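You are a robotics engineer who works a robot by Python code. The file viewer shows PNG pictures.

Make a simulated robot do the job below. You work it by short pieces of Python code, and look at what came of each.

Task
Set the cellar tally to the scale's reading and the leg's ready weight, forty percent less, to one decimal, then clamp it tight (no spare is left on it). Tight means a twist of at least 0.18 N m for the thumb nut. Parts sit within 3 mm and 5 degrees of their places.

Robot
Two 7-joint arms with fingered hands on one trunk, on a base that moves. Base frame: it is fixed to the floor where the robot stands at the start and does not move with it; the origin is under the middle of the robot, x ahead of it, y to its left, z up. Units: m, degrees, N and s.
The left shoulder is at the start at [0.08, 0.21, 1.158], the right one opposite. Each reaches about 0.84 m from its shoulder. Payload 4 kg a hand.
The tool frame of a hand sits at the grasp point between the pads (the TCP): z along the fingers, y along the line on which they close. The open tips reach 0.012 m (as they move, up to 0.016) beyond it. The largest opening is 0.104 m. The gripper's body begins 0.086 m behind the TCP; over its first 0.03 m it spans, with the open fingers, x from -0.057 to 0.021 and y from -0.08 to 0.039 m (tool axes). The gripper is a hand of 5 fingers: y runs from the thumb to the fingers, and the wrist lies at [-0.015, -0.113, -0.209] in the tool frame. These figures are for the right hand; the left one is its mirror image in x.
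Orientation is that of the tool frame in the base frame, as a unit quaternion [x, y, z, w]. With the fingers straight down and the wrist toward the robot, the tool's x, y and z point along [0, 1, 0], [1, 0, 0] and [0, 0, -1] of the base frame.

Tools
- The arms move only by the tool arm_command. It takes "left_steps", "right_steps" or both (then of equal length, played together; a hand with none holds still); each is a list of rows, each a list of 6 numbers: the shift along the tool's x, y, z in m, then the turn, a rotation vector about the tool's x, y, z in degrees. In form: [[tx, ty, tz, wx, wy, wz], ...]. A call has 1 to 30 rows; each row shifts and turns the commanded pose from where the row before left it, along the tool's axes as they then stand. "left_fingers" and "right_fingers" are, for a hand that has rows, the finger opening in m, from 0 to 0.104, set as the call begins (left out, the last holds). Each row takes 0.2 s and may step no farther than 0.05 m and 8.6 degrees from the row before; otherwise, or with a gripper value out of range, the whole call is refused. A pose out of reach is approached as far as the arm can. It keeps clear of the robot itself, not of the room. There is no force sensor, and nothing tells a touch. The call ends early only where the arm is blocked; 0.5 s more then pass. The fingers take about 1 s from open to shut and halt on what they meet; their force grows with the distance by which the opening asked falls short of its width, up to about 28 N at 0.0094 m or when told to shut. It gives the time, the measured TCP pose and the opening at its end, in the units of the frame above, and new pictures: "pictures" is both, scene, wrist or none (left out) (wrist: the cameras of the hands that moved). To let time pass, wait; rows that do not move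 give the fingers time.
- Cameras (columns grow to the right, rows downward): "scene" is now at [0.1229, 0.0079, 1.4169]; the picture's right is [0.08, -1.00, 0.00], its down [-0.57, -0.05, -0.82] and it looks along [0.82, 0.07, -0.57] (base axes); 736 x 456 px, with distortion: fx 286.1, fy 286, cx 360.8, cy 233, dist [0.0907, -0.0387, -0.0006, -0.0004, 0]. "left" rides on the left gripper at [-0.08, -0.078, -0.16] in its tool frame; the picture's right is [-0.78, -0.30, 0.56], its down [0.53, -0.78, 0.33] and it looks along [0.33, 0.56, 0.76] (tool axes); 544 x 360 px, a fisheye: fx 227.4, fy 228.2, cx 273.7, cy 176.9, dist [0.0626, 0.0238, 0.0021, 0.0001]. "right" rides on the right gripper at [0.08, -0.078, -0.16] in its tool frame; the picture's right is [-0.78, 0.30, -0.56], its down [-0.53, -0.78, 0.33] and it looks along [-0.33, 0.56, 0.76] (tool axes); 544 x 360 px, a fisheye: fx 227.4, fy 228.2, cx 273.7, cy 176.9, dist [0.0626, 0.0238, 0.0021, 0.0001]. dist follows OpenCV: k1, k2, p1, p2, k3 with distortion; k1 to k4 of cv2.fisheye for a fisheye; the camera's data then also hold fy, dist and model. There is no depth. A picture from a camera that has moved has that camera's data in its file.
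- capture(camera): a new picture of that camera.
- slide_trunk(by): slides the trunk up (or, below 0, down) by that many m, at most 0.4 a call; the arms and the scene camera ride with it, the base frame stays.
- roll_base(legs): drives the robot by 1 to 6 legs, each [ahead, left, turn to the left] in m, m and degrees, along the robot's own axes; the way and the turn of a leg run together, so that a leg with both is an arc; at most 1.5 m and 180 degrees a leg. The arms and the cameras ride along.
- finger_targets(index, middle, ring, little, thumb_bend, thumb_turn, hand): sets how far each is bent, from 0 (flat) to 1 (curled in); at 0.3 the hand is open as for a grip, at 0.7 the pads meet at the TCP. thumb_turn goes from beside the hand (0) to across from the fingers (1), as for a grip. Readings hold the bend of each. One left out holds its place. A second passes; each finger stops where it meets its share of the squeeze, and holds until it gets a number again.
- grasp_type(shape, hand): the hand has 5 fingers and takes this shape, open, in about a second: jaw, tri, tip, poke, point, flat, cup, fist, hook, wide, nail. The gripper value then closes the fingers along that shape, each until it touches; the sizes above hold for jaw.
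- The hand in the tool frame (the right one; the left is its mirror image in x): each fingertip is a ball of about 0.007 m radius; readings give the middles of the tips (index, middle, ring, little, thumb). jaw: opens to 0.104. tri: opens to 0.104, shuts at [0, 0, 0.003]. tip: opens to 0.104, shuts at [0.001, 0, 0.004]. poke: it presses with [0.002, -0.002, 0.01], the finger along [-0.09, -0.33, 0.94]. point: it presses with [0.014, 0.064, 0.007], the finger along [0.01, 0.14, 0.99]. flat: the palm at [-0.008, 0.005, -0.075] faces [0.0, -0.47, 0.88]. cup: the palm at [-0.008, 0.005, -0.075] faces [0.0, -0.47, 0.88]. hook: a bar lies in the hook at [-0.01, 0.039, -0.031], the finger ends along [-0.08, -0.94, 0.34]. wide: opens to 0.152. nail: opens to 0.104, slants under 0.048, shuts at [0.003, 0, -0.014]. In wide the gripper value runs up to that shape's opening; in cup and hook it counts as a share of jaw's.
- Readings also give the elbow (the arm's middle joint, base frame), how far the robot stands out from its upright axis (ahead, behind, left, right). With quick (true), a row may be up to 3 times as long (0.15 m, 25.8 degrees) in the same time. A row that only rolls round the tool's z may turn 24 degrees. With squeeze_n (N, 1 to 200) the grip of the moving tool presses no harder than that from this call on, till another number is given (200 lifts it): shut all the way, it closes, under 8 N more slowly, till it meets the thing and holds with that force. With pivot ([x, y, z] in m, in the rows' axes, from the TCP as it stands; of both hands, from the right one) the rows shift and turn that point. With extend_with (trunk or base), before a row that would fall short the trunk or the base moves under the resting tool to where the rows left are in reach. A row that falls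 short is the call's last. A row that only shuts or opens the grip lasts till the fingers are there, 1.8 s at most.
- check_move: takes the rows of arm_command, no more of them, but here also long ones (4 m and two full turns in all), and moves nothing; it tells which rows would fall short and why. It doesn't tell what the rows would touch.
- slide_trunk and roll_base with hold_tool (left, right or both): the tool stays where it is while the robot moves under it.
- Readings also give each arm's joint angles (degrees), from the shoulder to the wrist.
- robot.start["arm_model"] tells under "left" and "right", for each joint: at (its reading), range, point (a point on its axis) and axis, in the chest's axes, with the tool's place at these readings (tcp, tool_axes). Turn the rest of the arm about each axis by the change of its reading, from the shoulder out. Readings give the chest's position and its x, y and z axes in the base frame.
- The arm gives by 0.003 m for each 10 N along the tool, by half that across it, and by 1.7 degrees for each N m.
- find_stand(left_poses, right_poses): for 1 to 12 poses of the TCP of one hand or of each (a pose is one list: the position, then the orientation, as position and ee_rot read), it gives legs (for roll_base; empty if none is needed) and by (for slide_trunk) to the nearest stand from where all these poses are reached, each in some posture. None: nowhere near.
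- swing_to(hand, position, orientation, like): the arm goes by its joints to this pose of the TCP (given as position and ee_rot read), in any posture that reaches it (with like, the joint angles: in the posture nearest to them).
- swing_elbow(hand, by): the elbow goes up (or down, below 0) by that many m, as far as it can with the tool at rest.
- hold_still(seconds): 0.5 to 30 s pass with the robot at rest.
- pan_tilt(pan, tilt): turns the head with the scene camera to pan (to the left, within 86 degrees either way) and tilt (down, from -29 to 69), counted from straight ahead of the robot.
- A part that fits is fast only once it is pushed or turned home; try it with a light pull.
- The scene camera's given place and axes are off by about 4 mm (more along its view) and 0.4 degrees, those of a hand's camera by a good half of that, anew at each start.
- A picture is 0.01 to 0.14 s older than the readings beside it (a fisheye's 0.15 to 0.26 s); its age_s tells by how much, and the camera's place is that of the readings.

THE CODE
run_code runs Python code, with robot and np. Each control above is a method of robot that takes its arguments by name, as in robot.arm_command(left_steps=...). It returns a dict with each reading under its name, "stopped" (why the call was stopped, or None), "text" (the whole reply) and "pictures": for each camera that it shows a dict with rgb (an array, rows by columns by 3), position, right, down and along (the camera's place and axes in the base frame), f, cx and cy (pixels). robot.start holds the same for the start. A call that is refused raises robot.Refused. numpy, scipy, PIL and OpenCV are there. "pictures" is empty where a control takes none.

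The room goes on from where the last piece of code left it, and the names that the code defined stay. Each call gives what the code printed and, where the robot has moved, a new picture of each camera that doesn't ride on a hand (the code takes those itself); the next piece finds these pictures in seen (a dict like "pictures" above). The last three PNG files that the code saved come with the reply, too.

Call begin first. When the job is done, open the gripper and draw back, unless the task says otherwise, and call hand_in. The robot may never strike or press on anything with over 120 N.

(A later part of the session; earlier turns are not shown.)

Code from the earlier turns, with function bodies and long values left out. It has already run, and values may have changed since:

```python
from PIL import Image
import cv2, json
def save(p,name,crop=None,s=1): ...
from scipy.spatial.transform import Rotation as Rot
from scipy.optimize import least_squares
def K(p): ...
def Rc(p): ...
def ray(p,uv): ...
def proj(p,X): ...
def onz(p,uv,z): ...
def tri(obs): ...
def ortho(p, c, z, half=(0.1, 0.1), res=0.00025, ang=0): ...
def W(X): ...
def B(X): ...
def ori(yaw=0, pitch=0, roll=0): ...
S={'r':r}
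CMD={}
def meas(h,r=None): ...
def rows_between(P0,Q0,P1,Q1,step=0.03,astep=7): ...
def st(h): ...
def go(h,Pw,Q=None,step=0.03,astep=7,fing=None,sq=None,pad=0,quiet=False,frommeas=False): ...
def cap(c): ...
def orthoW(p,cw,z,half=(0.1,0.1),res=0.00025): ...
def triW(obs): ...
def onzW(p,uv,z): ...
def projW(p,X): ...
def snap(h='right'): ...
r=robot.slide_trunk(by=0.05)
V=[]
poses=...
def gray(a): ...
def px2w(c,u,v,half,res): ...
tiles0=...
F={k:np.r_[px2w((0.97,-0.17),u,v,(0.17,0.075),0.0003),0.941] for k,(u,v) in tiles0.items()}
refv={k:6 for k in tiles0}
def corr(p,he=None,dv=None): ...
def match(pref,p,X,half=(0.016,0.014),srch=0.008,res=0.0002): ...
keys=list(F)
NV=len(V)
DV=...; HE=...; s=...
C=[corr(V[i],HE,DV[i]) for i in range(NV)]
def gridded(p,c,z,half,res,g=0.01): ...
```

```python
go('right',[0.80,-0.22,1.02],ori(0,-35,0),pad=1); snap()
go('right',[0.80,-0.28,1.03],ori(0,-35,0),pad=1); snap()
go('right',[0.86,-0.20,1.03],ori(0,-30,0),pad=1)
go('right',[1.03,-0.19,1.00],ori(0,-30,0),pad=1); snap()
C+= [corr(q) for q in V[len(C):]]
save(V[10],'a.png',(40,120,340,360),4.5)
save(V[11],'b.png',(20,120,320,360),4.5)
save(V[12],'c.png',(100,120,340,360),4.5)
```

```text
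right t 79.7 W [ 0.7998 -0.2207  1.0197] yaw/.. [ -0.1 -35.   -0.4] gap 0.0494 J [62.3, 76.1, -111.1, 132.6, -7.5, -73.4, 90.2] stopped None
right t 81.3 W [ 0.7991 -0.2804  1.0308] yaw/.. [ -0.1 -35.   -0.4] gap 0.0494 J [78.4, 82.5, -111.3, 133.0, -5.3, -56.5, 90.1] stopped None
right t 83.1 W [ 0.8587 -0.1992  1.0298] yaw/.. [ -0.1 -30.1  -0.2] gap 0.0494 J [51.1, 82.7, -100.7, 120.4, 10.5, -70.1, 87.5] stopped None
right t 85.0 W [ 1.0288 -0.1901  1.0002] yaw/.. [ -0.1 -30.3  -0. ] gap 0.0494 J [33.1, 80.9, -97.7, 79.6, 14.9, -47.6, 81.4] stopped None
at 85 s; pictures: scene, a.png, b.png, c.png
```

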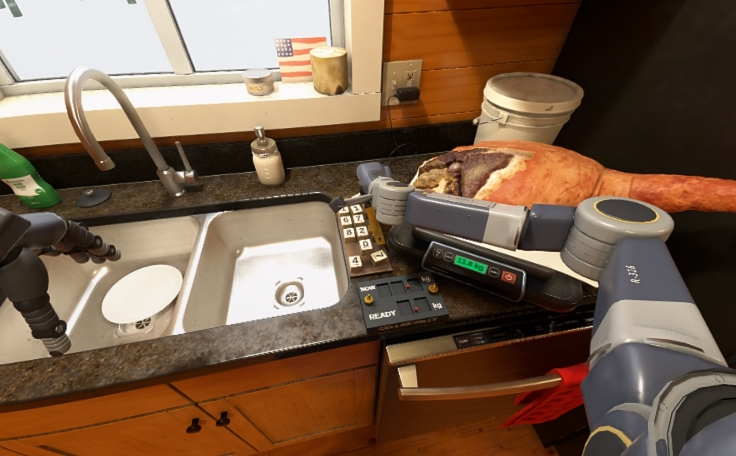

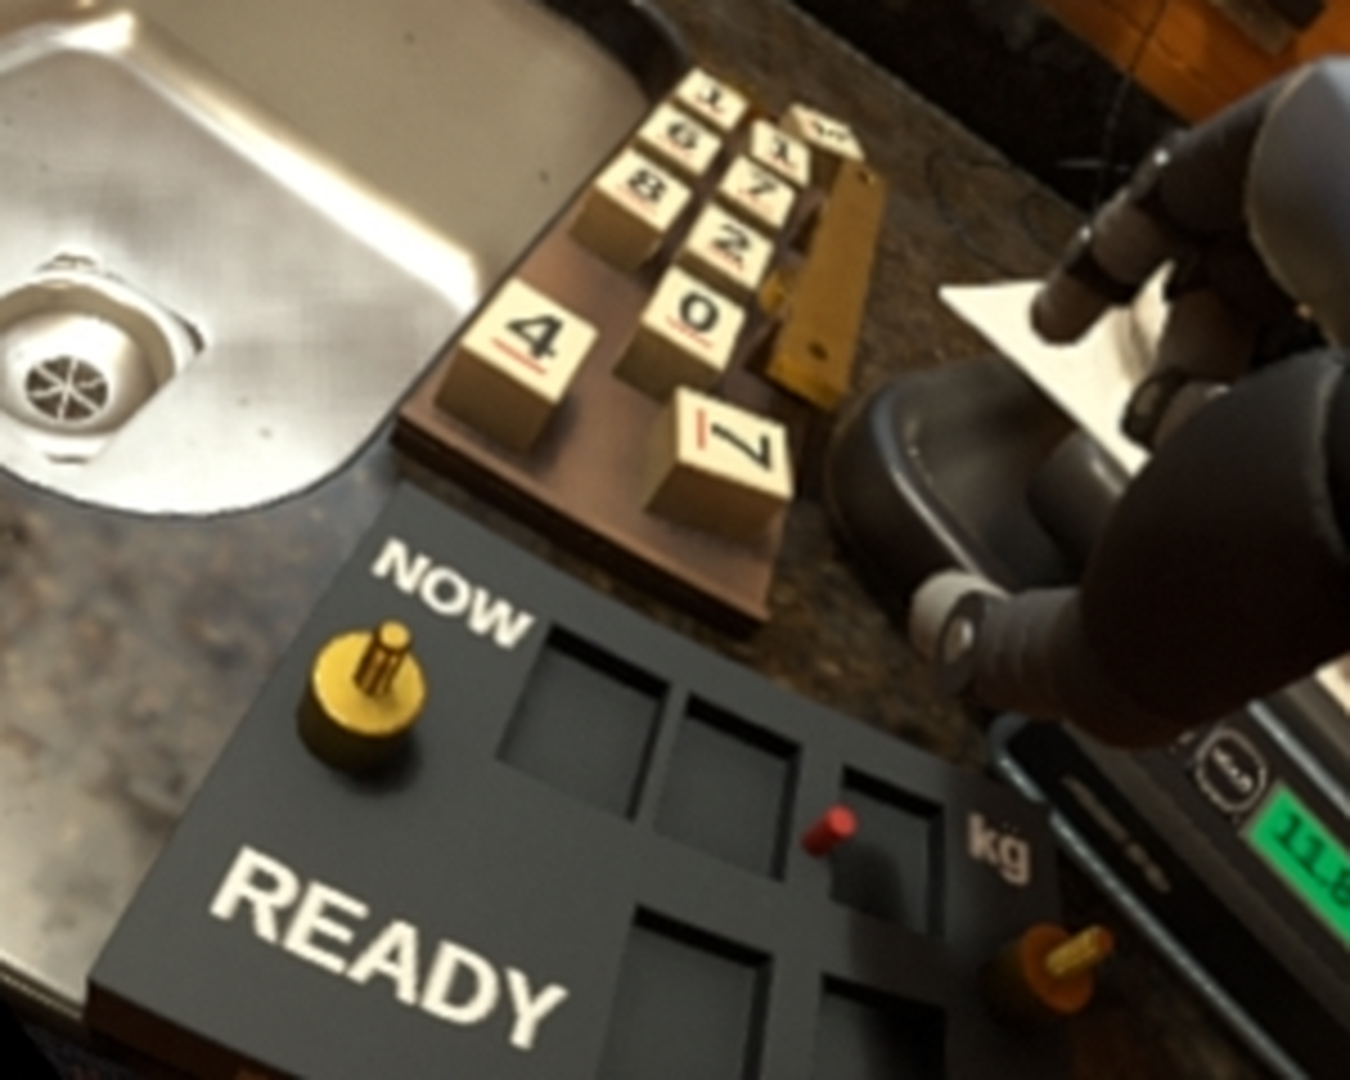

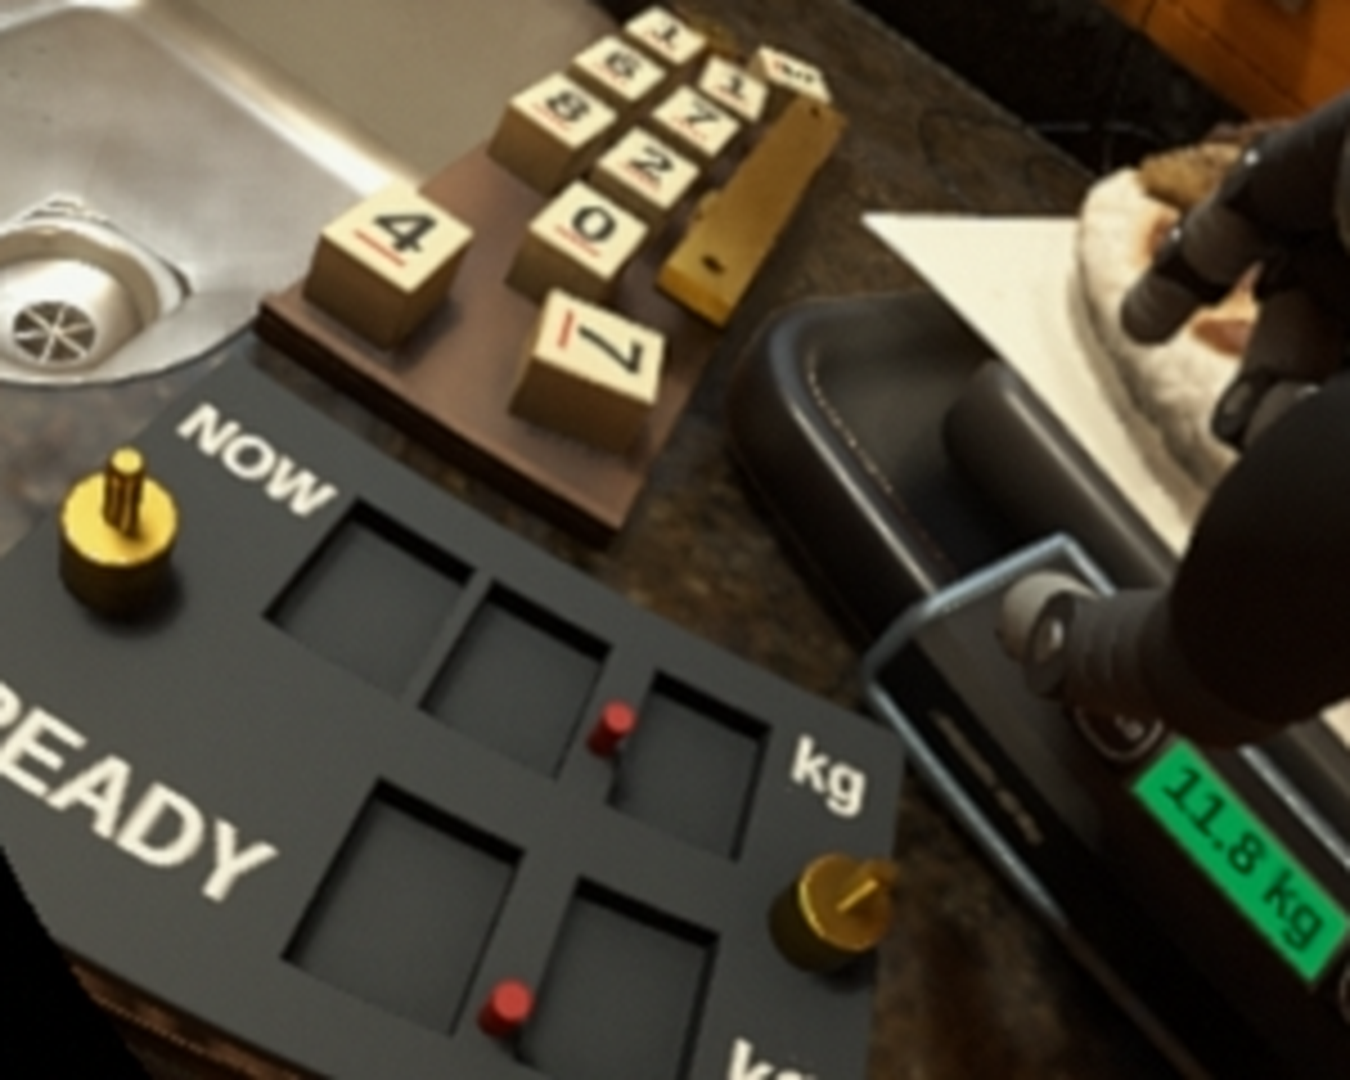

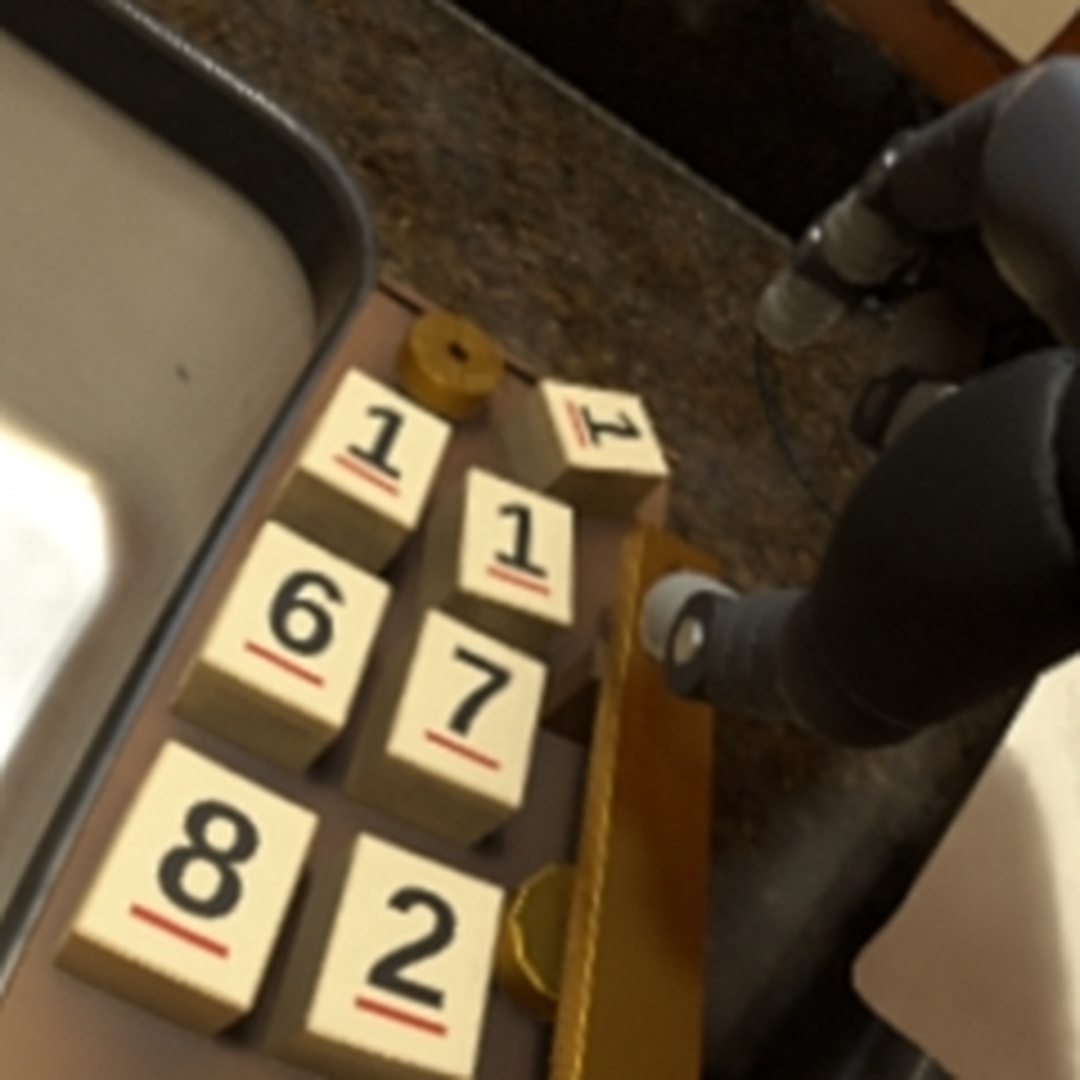

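```python
print(S['r']['right_elbow'],W(S['r']['right_elbow']))
go('right',[0.93,-0.17,1.04],ori(0,-10,0),pad=1)
go('right',[0.85,-0.17,1.04],ori(0,0,0),pad=1)
a=lambda u,v:(C[10],(40+(u+.5)/4.5-.5,120+(v+.5)/4.5-.5))
b=lambda u,v:(C[11],(20+(u+.5)/4.5-.5,120+(v+.5)/4.5-.5))
c=lambda u,v:(C[12],(100+(u+.5)/4.5-.5,120+(v+.5)/4.5-.5))
def oo(i,n,t,z): return (C[i],projW(C[i],[n/1000,-t/1000,z])[0])
print('L stud top',triW([a(393,635),b(126,463),oo(3,744.1,137,0.9383),oo(0,748.3,135.8,0.9383)]))
print('L shoulder',triW([a(368,680),b(120,515),oo(3,745,138.8,0.9383),oo(0,747.2,138,0.9383)]))
print('R shoulder',triW([a(1058,968),b(846,903),oo(0,744.3,280.5,0.9383),oo(3,742.5,281.3,0.9383)]))
print('R stud top',triW([a(1101,940),b(880,876)]))
print('red',triW([a(841,823),b(618,716),oo(0,764,229.3,0.9383),oo(3,762.6,230.5,0.9383)]))
print('tile4 bottom',triW([a(526,449),b(388,347)]),triW([a(438,402),b(304,288)]),'top',triW([a(552,398),b(415,291)]))
print('pocket floor',triW([a(555,650),b(357,523)]), 'rim',triW([a(553,625),b(357,500)]))
print('bar hole near',triW([a(818,350),b(713,264),oo(4,904.7,206.8,0.9441)]))
print('bar hole far',triW([a(864,177),b(817,112),oo(7,1040.7,207.8,0.9441)]))
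print('bar corners',triW([b(662,266),oo(4,892,196.7,0.9441)]),triW([b(728,306),oo(4,891.5,219,0.9441)]),'bottom',triW([b(720,327),a(832,411)]))
print('nut',triW([c(457,351),oo(7,1087.8,144.3,0.9441)]))
print('board corner',triW([a(766,617),b(620,528)]),triW([a(400,412),b(265,300)]),triW([a(750,640),b(605,550)]))
```

```text
[0.7293, -0.2636, 1.1688] [ 0.6393 -0.4389  1.1688]
right t 86.8 W [ 0.9277 -0.1711  1.0404] yaw/.. [-0.  -9.9 -0.2] gap 0.0494 J [35.1, 95.3, -92.3, 92.5, 52.3, -65.0, 68.1] stopped None
right t 87.8 W [ 0.8475 -0.1701  1.0411] yaw/.. [-0.1 -0.3  0.1] gap 0.0494 J [39.6, 98.2, -88.8, 103.3, 63.6, -73.7, 69.3] stopped None
L stud top (array([ 0.7457, -0.1397,  0.9661]), [[0.2, 0.0], [1.2, 0.6], [-0.1, 0.2], [-0.8, -0.4]])
L shoulder (array([ 0.7458, -0.1397,  0.9525]), [[0.6, -0.1], [0.9, 0.8], [-0.5, 0.1], [-0.7, -0.2]])
R shoulder (array([ 0.7433, -0.2754,  0.9519]), [[-0.5, -0.1], [0.6, -0.0], [-0.3, -0.1], [0.3, 0.1]])
R stud top (array([ 0.7416, -0.2734,  0.9675]), [[-0.1, 0.4], [0.1, -0.5]])
red (array([ 0.7624, -0.2273,  0.9486]), [[0.0, -0.6], [1.0, 0.8], [-0.3, -0.1], [-0.5, 0.2]])
tile4 bottom (array([ 0.8361, -0.1442,  0.9269]), [[-0.1, 0.2], [0.1, -0.2]]) (array([ 0.832 , -0.1212,  0.9306]), [[0.3, -0.7], [-0.3, 0.6]]) top (array([ 0.8427, -0.1434,  0.9398]), [[0.1, -0.3], [-0.1, 0.3]])
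pocket floor (array([ 0.7796, -0.1671,  0.9384]), [[0.1, -0.3], [-0.1, 0.3]]) rim (array([ 0.7831, -0.1646,  0.9402]), [[0.0, -0.1], [-0.0, 0.1]])
bar hole near (array([ 0.9023, -0.2011,  0.9542]), [[-0.0, -0.2], [0.3, 0.1], [-0.3, 0.2]])
bar hole far (array([ 1.0381, -0.203 ,  0.9543]), [[0.0, -0.2], [0.3, 0.2], [-0.6, -0.1]])
bar corners (array([ 0.8898, -0.1905,  0.9538]), [[1.3, -0.0], [-1.3, 0.6]]) (array([ 0.8892, -0.2114,  0.9546]), [[1.2, -0.1], [-1.2, 0.6]]) bottom (array([ 0.8854, -0.2113,  0.9491]), [[0.1, -0.2], [-0.1, 0.2]])
nut (array([ 1.092 , -0.1449,  0.9346]), [[0.5, 0.3], [-0.5, -0.3]])
board corner (array([ 0.8256, -0.2136,  0.926 ]), [[-0.1, 0.2], [0.1, -0.2]]) (array([ 0.8271, -0.115 ,  0.9258]), [[0.1, -0.3], [-0.1, 0.3]]) (array([ 0.8225, -0.2131,  0.9199]), [[-0.0, 0.0], [0.0, -0.0]])
at 88 s; pictures: scene
```

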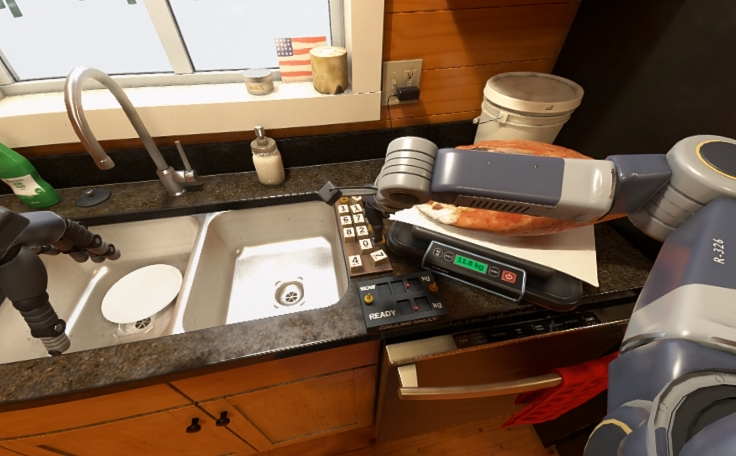

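```python
REF={k:(C[refv[k]],F[k].copy(),(0.016,0.014) if k in tiles0 else (0.009,0.018 if k[0]!='k' else 0.011)) for k in keys}
def refine(p,ks,verbose=True,thr=0.8):
    dv=np.zeros(6)
    for it in range(2):
        c=corr(p,HE,dv); ob=[]
        for k in ks:
            pref,X0,half=REF[k]
            uv=projW(c,X0)[0]
            if not(12<uv[0]<532 and 12<uv[1]<348): continue
            X,mx=match(pref,c,X0,half,srch=0.005)
            if mx>thr: ob.append((k,X0,projW(c,X)[0]))
        if not ob: print('no features'); return c
        f=lambda d:np.r_[np.ravel((projW(corr(p,HE,d),[o[1] for o in ob])-np.array([o[2] for o in ob]))/0.15),d[:3]/0.0006,d[3:]/0.001]
        s=least_squares(f,dv,loss='soft_l1',x_scale=0.001); dv=s.x
    if verbose: print('refine',[o[0] for o in ob],'dv',np.round(W(dv[:3])*1000,2),np.round(np.degrees(dv[3:]),2),'rms',np.sqrt(np.mean((s.fun[:-6]*.15)**2)).round(2))
    q=corr(p,HE,dv); q['dv']=dv; return q
for i in (10,11,12): C[i]=refine(V[i],keys)
def vslice(p,n,trange,zrange,res=0.0001,g=0.005):
    H=int((zrange[1]-zrange[0])/res);Wd=int((trange[0]-trange[1])/res)
    v,u=np.mgrid[0:H,0:Wd]
    X=np.stack([np.full(v.shape,n),trange[0]-u*res,zrange[1]-v*res],-1)
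    m=projW(p,X.reshape(-1,3)).reshape(H,Wd,2).astype(np.float32)
    im=cv2.remap(p['rgb'],m[...,0],m[...,1],cv2.INTER_CUBIC)
    im=(255*(im/255.)**0.65).astype(np.uint8)
    for z in np.arange(np.ceil(zrange[0]/g)*g,zrange[1],g):
        vv=int(round((zrange[1]-z)/res)); cv2.putText(im,'%d'%round(z*1000),(0,vv+4),0,0.4,(0,255,255),1)
        for t in np.arange(np.ceil(trange[1]/g)*g,trange[0],g):
            cv2.circle(im,(int(round((trange[0]-t)/res)),vv),1,(0,255,255),-1)
    for t in np.arange(np.ceil(trange[1]/.01)*.01,trange[0],.01):
        cv2.putText(im,'%d'%round(-t*1000),(int(round((trange[0]-t)/res))-12,12),0,0.4,(0,255,255),1)
    return im
def hs(l): 
    h=max(x.shape[0] for x in l); return np.hstack([np.pad(x,((0,h-x.shape[0]),(0,0),(0,0))) for x in l])
def vs(l): 
    w=max(x.shape[1] for x in l); return np.vstack([np.pad(x,((0,0),(0,w-x.shape[1]),(0,0))) for x in l])
save(vs([hs([vslice(C[i],0.8375,(-0.11,-0.155),(0.915,0.955)),vslice(C[i],0.7858,(-0.16,-0.20),(0.925,0.945)),vslice(C[i],0.7457,(-0.122,-0.156),(0.93,0.975)),vslice(C[i],0.7435,(-0.26,-0.292),(0.93,0.975))]) for i in (10,11)]),'a.png')
save(vs([hs([vslice(C[i],1.092,(-0.125,-0.165),(0.91,0.95)),vslice(C[i],0.8897,(-0.175,-0.225),(0.92,0.965))]) for i in (12,10,11)]),'b.png')
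```

```text
refine ['1A', '1B', '1C', '6', '7', '8', '2', '0', '4', '7R', 'NOW', 'READY', 'kg1'] dv [ 0.02 -0.49  0.26] [-0.05 -0.01 -0.14] rms 0.07
refine ['1A', '1B', '1C', '6', '7', '8', '2', '0', '4', '7R', 'NOW', 'READY', 'kg1'] dv [-0.08 -1.32  0.03] [-0.02 -0.02 -0.09] rms 0.06
refine ['1A', '1B', '1C', '6', '7', '8', '2'] dv [ 0.33 -1.1   0.85] [-0.01 -0.01 -0.03] rms 0.04
at 88 s; pictures: a.png, b.png
```

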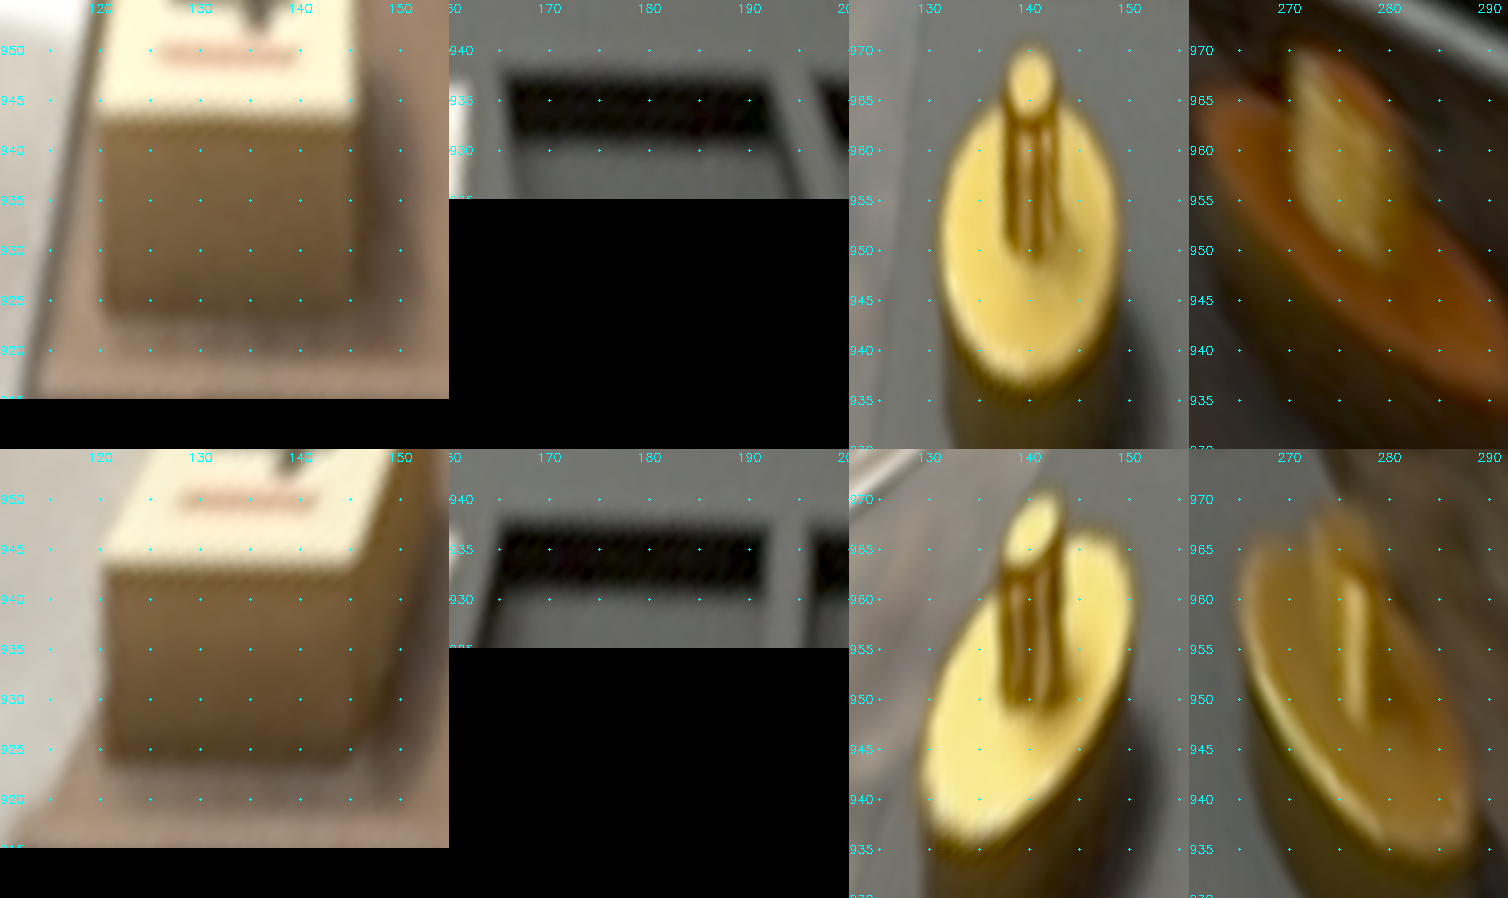

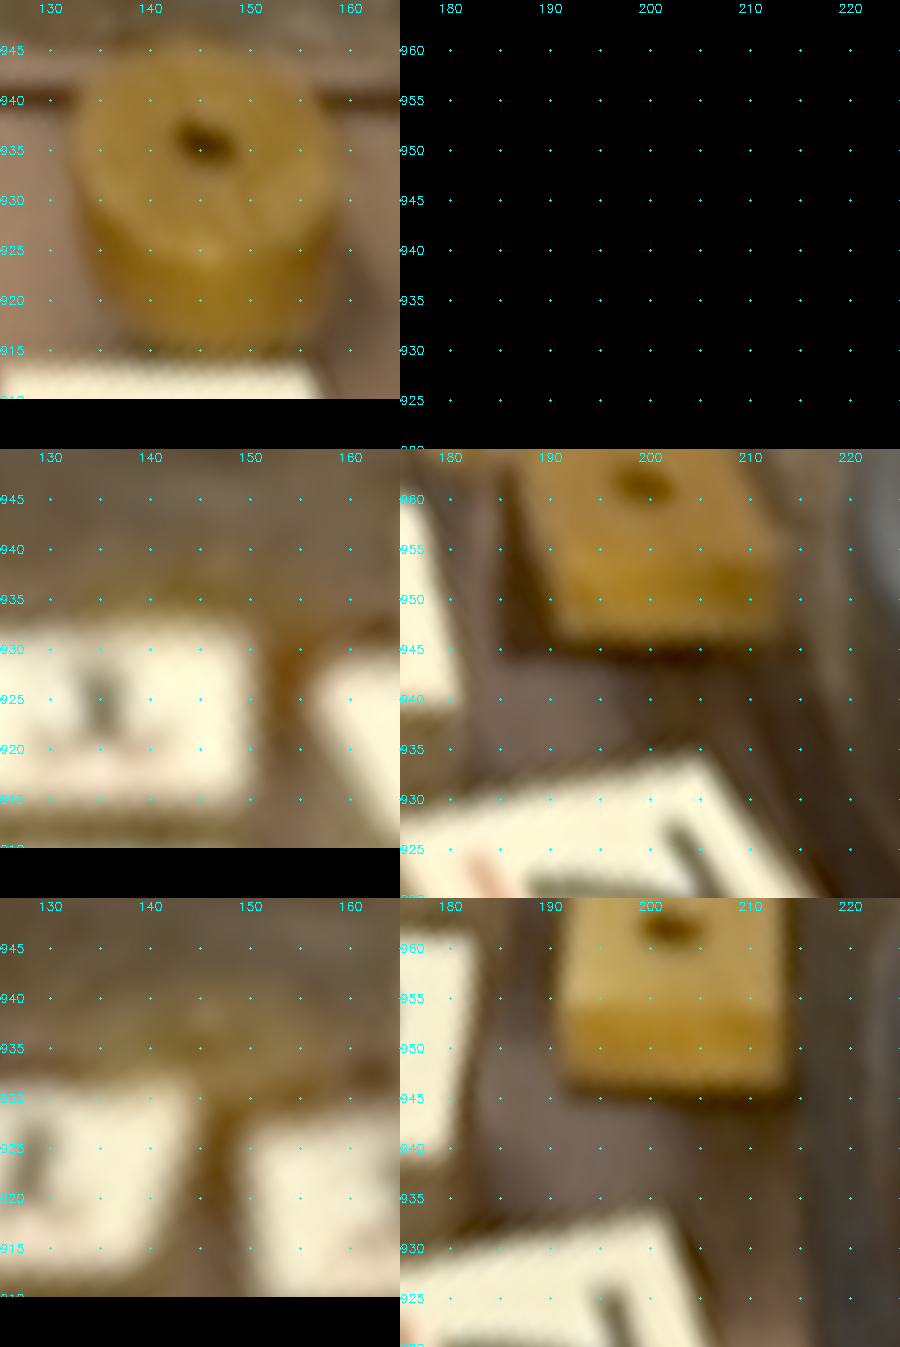

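```python
go('right',[0.72,-0.15,1.08],ori(0),fing=0.034,pad=1)
def chk(h,Pw,Q):
    P0,Q0=CMD.get(h) or meas(h)
    rows=rows_between(P0,Q0,B(Pw),Q,0.05,8.5)
    r=robot.check_move(**{h+'_steps':rows}); print(r['text']); return r
chk('left',[0.86,-0.06,1.13],ori(-80,-50,0))
```

```text
right t 89.2 W [ 0.7174 -0.1496  1.0813] yaw/.. [-0.1 -0.3 -0.4] gap 0.0307 J [40.5, 103.1, -75.1, 126.3, 72.0, -92.2, 86.1] stopped None
every row is in reach
left fingertips at the last pose, as now bent (base frame): [[0.858, 0.122, 1.174], [0.874, 0.128, 1.174], [0.889, 0.137, 1.178], [0.896, 0.158, 1.188], [0.832, 0.193, 1.085]]
at 89 s; pictures: scene
```

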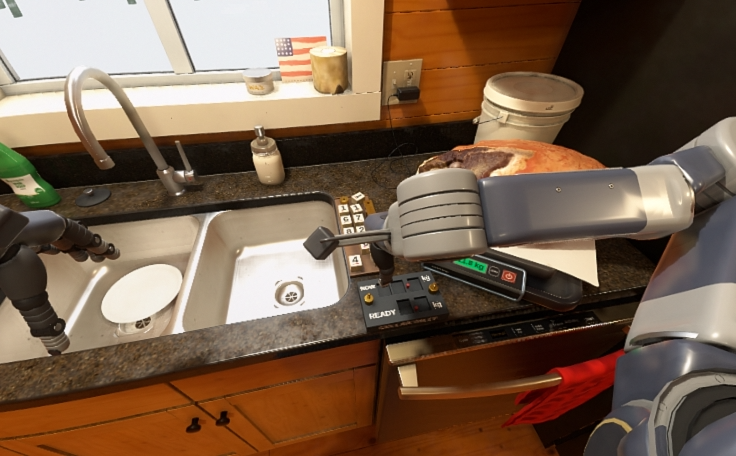

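```python
r=robot.grasp_type(shape='tip',hand='left'); S['r']=r
go('left',[0.76,0.08,1.13],ori(-40,-25,0),fing=0.02)
go('left',[0.85,-0.05,1.11],ori(-80,-50,0),pad=1)
S['r']=robot.hold_still(seconds=0.5)
pl2=cap('left'); save(pl2,'a.png',s=2)
P,Q=meas('right'); tips=np.array(S['r']['right_fingertips']); print(tips,S['r']['right_finger_gap'])
def toolslice(p,P,Q,yr=(-0.06,0.05),zr=(-0.06,0.02),res=0.0001,x=0,tips=None):
    H=int((zr[1]-zr[0])/res);Wd=int((yr[1]-yr[0])/res)
    v,u=np.mgrid[0:H,0:Wd]
    X=np.stack([np.full(v.shape,x),yr[1]-u*res,zr[0]+v*res],-1).reshape(-1,3)@Q.T+P
    m=proj(p,X).reshape(H,Wd,2).astype(np.float32)
    im=cv2.remap(p['rgb'],m[...,0],m[...,1],cv2.INTER_CUBIC); im=(255*(im/255.)**0.65).astype(np.uint8)
    for vv in range(0,H,50):
        for uu in range(0,Wd,50): cv2.circle(im,(uu,vv),1,(0,255,255),-1)
    if tips is not None:
        for t in tips[[0,4]]: cv2.circle(im,(int((yr[1]-t[1])/res),int((t[2]-zr[0])/res)),70,(255,0,0),1)
    return im
save(toolslice(pl2,P,Q,tips=tips),'b.png')
```

```text
left t 92.0 W [0.76   0.0826 1.1315] yaw/.. [-42.9 -18.9 -16.6] gap 0.0203 J [66.9, 68.7, -59.6, 126.3, 76.2, -65.6, 11.4] stopped None
left t 94.1 W [ 0.8497 -0.0481  1.1115] yaw/.. [-83.7  -7.4 -49.3] gap 0.0207 J [34.5, 53.4, -51.8, 82.0, 115.3, -61.1, -60.3] stopped None
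[[ 0.0004  0.0231  0.0047]
 [-0.0094 -0.0034 -0.0476]
 [-0.0254 -0.0066 -0.0547]
 [-0.0372 -0.0085 -0.0621]
 [ 0.0002 -0.025   0.0032]] 0.0316
at 95 s; pictures: scene, a.png, b.png
```

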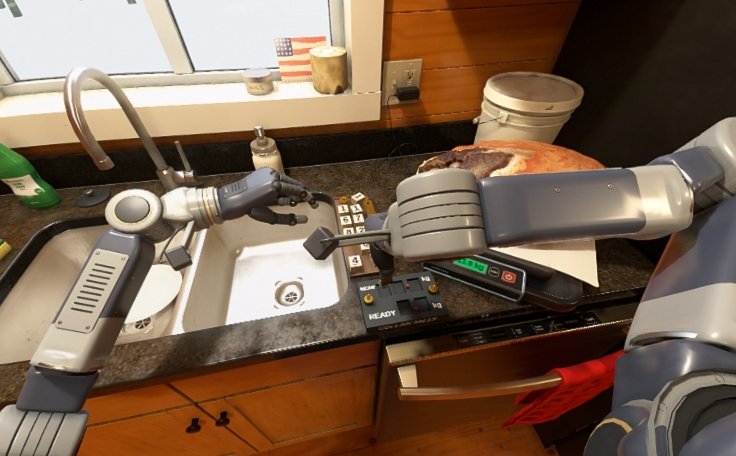

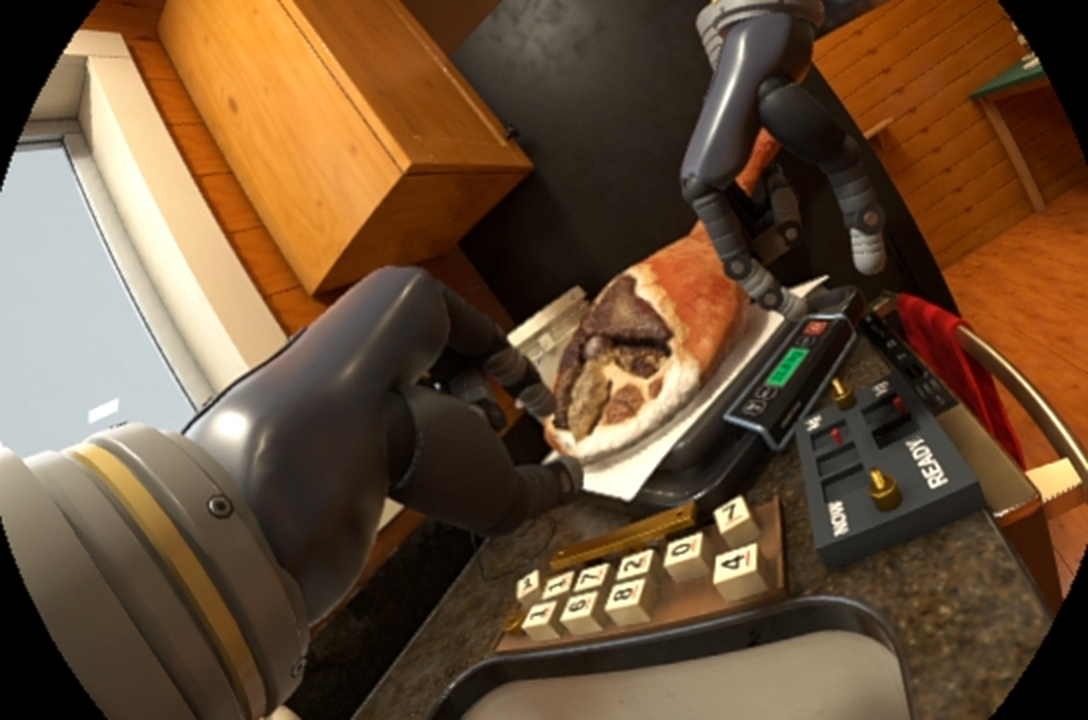

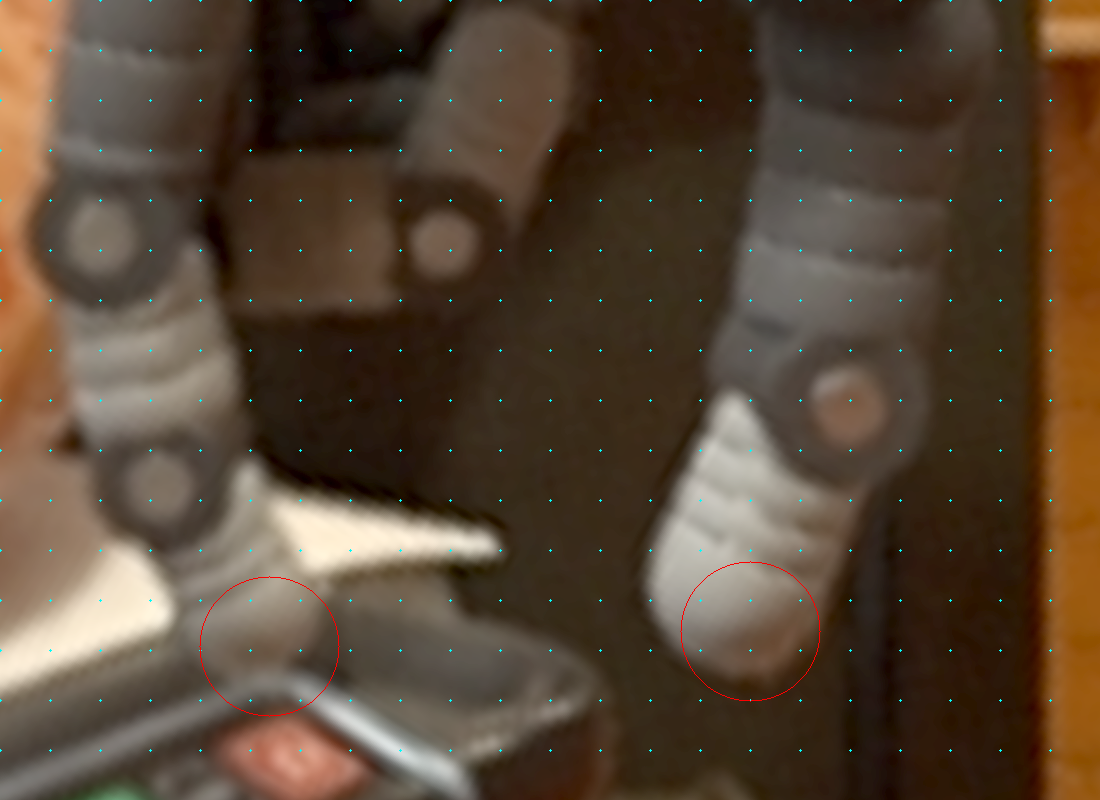

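```python
def overlay(p,crop,s,pts=(),circles=(),polys=(),gam=0.8):
    im=np.array(Image.fromarray(p['rgb']).crop(crop).resize(((crop[2]-crop[0])*s,(crop[3]-crop[1])*s),Image.BICUBIC))
    im=(255*(im/255.)**gam).astype(np.uint8)
    f=lambda X:((proj(p,X)-np.array(crop[:2])+.5)*s-.5)
    for X in pts: cv2.circle(im,tuple(np.round(f(X)[0]).astype(int).tolist()),2,(0,255,0),-1)
    for X,rad in circles:
        d=X-p['position'];d/=np.linalg.norm(d);e1=np.cross(d,[0,0,1.]);e1/=np.linalg.norm(e1);e2=np.cross(d,e1)
        a=np.linspace(0,2*np.pi,40)[:,None]
        cv2.polylines(im,[np.round(f(X+rad*(np.cos(a)*e1+np.sin(a)*e2))).astype(np.int32)],True,(255,0,0),1)
    for Xs in polys: cv2.polylines(im,[np.round(f(Xs)).astype(np.int32)],True,(0,255,255),1)
    return im
q=corr(snap()); P,Q=q['P'],q['Q']
tips=np.array([[0.0002,0.0235,0.004],[0.0,-0.0245,0.003]])
im1=overlay(q,(190,160,320,290),6,circles=[(P+Q@t,0.007) for t in tips])
# left camera: fit a pose correction from known features
pl2['P'],pl2['Q']=meas('left')
def refine2(p,ks,srch=0.012,thr=0.7):
    he=np.zeros(6)
    for it in range(3):
        c=corr(p,he); ob=[]
        for k in ks:
            pref,X0,half=REF[k]; uv=projW(c,X0)[0]
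            if not(12<uv[0]<532 and 12<uv[1]<348): continue
            X,mx=match(pref,c,X0,half,srch=srch)
            if mx>thr: ob.append((k,X0,projW(c,X)[0]))
        f=lambda d:np.r_[np.ravel((projW(corr(p,d),[o[1] for o in ob])-np.array([o[2] for o in ob]))/0.15),d[:3]/0.004,d[3:]/0.005]
        s=least_squares(f,he,loss='soft_l1',x_scale=0.001); he=s.x
    print([o[0] for o in ob],he[:3]*1000,np.degrees(he[3:]),np.sqrt(np.mean((s.fun[:-6]*.15)**2)))
    return he
HL=refine2(pl2,keys)
save(im1,'a.png'); save(toolslice(corr(pl2,HL),P,Q,tips=np.array([tips[0]]*4+[tips[1]])),'b.png')
```

```text
['1A', '1B', '1C', '6', '7', '8', '2', '0', '4', '7R', 'NOW', 'READY', 'kg1', 'kg2'] [ 2.0796  2.0578 -0.7725] [-0.0206  0.2011  0.3072] 0.1260622542819689
at 95 s; pictures: scene, a.png, b.png
```

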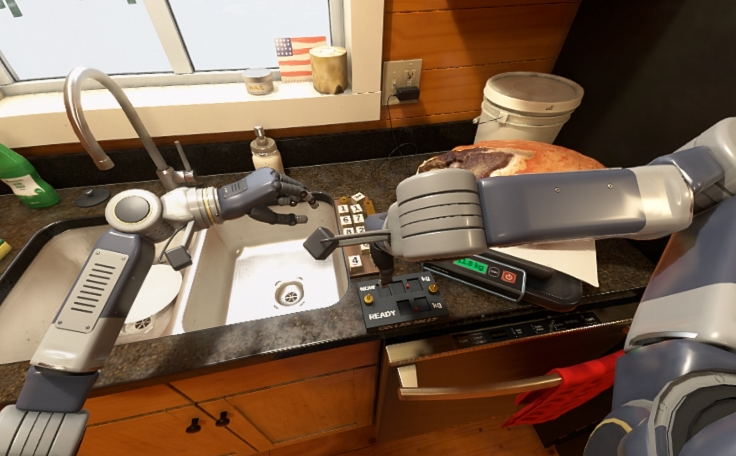

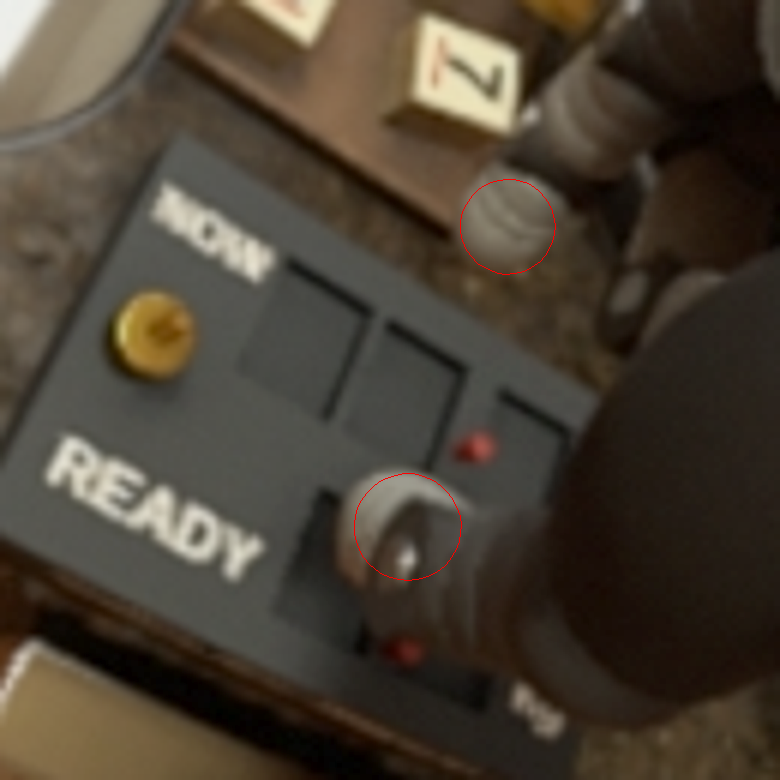

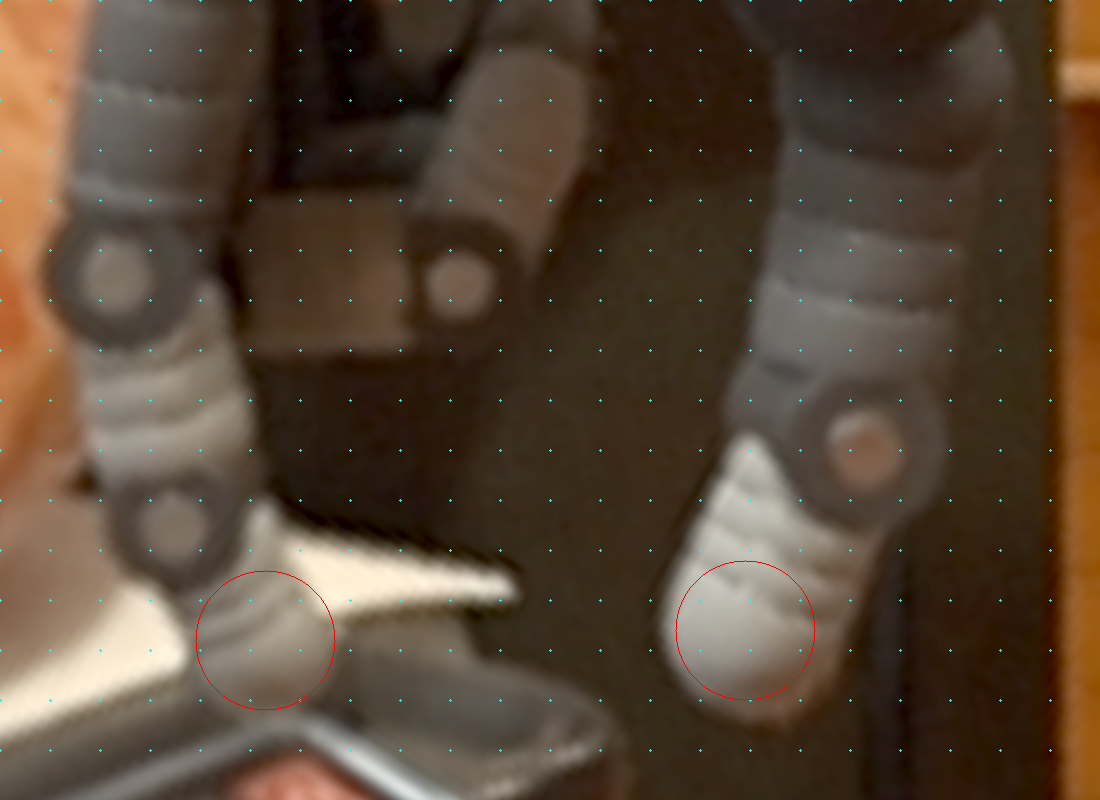

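```python
go('left',[0.80,0.14,1.12],ori(-70,-40,0))
ZT=0.9441
def fitrect(p,c,z=ZT,res=0.0001):
    im=orthoW(p,c,z,(0.026,0.026),res); g=gray(im)
    hi=np.percentile(g[130:390,150:370],75); m=(g>0.68*hi).astype(np.uint8)
    cs,_=cv2.findContours(m,cv2.RETR_EXTERNAL,cv2.CHAIN_APPROX_NONE)
    cs=[x for x in cs if cv2.pointPolygonTest(x,(260,260),False)>=0] or cs
    x=max(cs,key=cv2.contourArea)[:,0].astype(float)
    pts=np.c_[c[0]+0.026-x[:,1]*res,c[1]+0.026-x[:,0]*res]
    return pts
def rectpose(p,c,yaw0,z=ZT):
    pts=fitrect(p,c,z)
    def f(x):
        a=np.radians(x[2]);d=pts-x[:2];u=d@[np.cos(a),np.sin(a)];v=d@[-np.sin(a),np.cos(a)]
        return np.maximum(abs(u)-x[3]/2,abs(v)-x[4]/2)/0.0002
    s=least_squares(f,[c[0],c[1],yaw0,0.032,0.026],loss='cauchy',x_scale=[.001,.001,1,.001,.001]); return s.x
Y0={'1A':0,'1B':9,'1C':-60,'8':-2,'7R':-75,'7':0,'6':0,'2':0,'0':0,'4':0}
views={'1A':[7,6,12,8],'1B':[7,6,12,8],'1C':[7,6,12,8],'8':[6,4,7,12],'7R':[5,9,10,0],'7':[6,7],'6':[6,7],'2':[6,7],'0':[6,4],'4':[5,4]}
T={}
for k in Y0:
    a=np.array([rectpose(C[i],F[k],Y0[k]) for i in views[k]]); T[k]=a.mean(0); print(k,a.mean(0),a.std(0))
chk('right',[1.09,-0.187,0.944],ori(29.4))
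chk('right',[1.092,-0.145,0.935],ori(0))
```

```text
left t 97.1 W [0.8004 0.1414 1.1211] yaw/.. [-74.5 -12.6 -38.3] gap 0.0207 J [63.3, 55.6, -50.0, 91.9, 115.3, -78.8, -51.9] stopped None
1A [ 1.0415 -0.1355 -0.849   0.0314  0.0256] [0.     0.     0.1007 0.0001 0.0001]
1B [ 1.0356 -0.1706  8.9154  0.0314  0.0254] [0.     0.     0.1311 0.0001 0.0001]
1C [  1.0851  -0.1859 -61.1411   0.0318   0.0254] [0.0001 0.0001 0.1692 0.0001 0.0001]
8 [ 0.9476 -0.1346 -2.9344  0.0313  0.0256] [0.0001 0.0001 0.0724 0.0001 0.0001]
7R [  0.8583  -0.1889 -75.3699   0.0314   0.0254] [0.0001 0.0001 0.0921 0.0001 0.0001]
7 [ 0.9941 -0.1686 -0.7307  0.0313  0.0252] [0.0001 0.0001 0.0539 0.0002 0.0002]
6 [ 0.9947 -0.1346 -0.6814  0.0315  0.0258] [0.0001 0.0001 0.0782 0.     0.0001]
2 [ 0.947  -0.1679 -0.6988  0.0313  0.0253] [0.0001 0.     0.003  0.0001 0.0001]
0 [ 0.9002 -0.167  -0.5379  0.0312  0.0256] [0.0002 0.     0.0657 0.0002 0.    ]
4 [ 0.8536 -0.1322 -0.8858  0.0315  0.0256] [0.     0.     0.0525 0.0001 0.0001]
every row is in reach
right fingertips at the last pose, as now bent (base frame): [[1.117, 0.109, 0.941], [1.104, 0.084, 0.992], [1.112, 0.071, 1.0], [1.12, 0.061, 1.007], [1.082, 0.076, 0.941]]
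every row is in reach
right fingertips at the last pose, as now bent (base frame): [[1.114, 0.14, 0.932], [1.09, 0.125, 0.983], [1.091, 0.108, 0.991], [1.093, 0.097, 0.998], [1.067, 0.128, 0.933]]
at 97 s; pictures: scene
```

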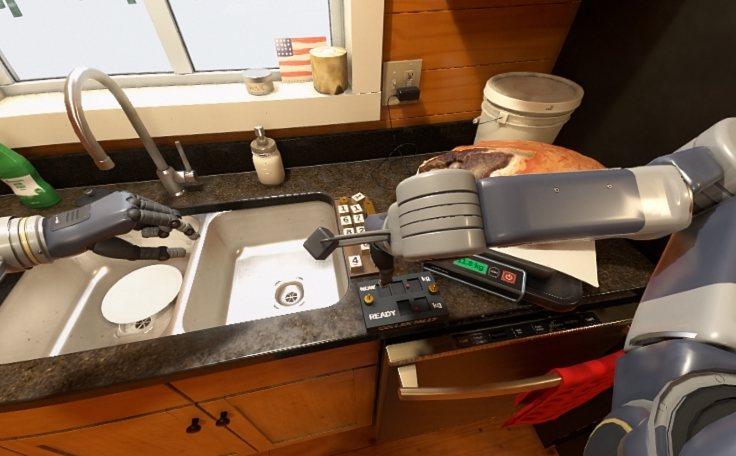

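```python
go('right',[0.82,-0.18,1.02],ori(0),fing=0.04)
chk('right',[0.8583,-0.1889,0.9435],ori(-75.4))
r=go('right',[0.8583,-0.1889,1.0],ori(-45),pad=1); print(r['text'])
chk('right',[0.8583,-0.1889,0.9435],ori(-75.4))
```

```text
right t 98.7 W [ 0.8188 -0.1797  1.0206] yaw/.. [ 0.   0.  -0.3] gap 0.0379 J [43.0, 92.9, -88.7, 110.3, 58.2, -76.9, 71.4] stopped None
every row is in reach
right fingertips at the last pose, as now bent (base frame): [[0.89, 0.009, 0.94], [0.867, 0.032, 0.991], [0.851, 0.027, 0.998], [0.84, 0.022, 1.005], [0.863, 0.057, 0.94]]
right t 100.6 W [ 0.8569 -0.1887  0.9999] yaw/.. [-45.1  -0.1   0. ] gap 0.0379 J [24.8, 90.8, -91.6, 91.8, 55.8, -101.7, 109.0] stopped None
time: 100.6
left_position: [0.7385, 0.3385, 1.1213]
left_ee_rot: [0.897, 0.278, 0.101, 0.327]
left_finger_gap: 0.0207
left_shape: tip
left_bend: [0.62, 0.93, 0.95, 0.96, 0.62, 1.0]
left_fingertips: [[-0.0004, 0.0173, 0.0047], [0.0093, -0.0043, -0.0459], [0.0247, -0.0067, -0.0551], [0.0361, -0.0076, -0.0623], [-0.0002, -0.0175, 0.003]]
left_joint angles: [63.9, 56.1, -50.9, 92.0, 116.0, -78.2, -52.0]
left_elbow: [0.38, 0.4974, 1.0395]
right_position: [0.8768, 0.0334, 0.9999]
right_ee_rot: [0.868, 0.496, 0.001, 0.0]
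right_finger_gap: 0.0379
right_shape: tip
right_bend: [0.54, 0.93, 0.95, 0.96, 0.56, 1.0]
right_fingertips: [[-0.0003, 0.0272, 0.0038], [-0.0094, -0.0034, -0.0476], [-0.0254, -0.0066, -0.0547], [-0.0372, -0.0085, -0.0621], [0.0004, -0.0279, 0.0024]]
right_joint angles: [24.8, 90.8, -91.6, 91.8, 55.8, -101.7, 109.0]
right_elbow: [0.7429, -0.2223, 1.2182]
right joints allow a turn about the tool's z of: [100.0, -230.0]
trunk travel left (down, up): [-0.59, 0.25]
robot x, y, heading: [0.3191, 0.0375, 14.5]
stands out: [0.58, 0.27, 0.5, 0.415]
chest position: [0.3246, 0.0354, 1.2145]
chest axes: [[0.9676, 0.2523, -0.0026], [-0.2523, 0.9677, -0.0005], [0.0024, 0.0012, 1.0]]
head pan, tilt: [-12.0, 45.0]
every row is in reach
right fingertips at the last pose, as now bent (base frame): [[0.89, 0.009, 0.939], [0.867, 0.032, 0.99], [0.851, 0.027, 0.998], [0.84, 0.022, 1.005], [0.863, 0.057, 0.94]]
at 101 s; pictures: scene
```

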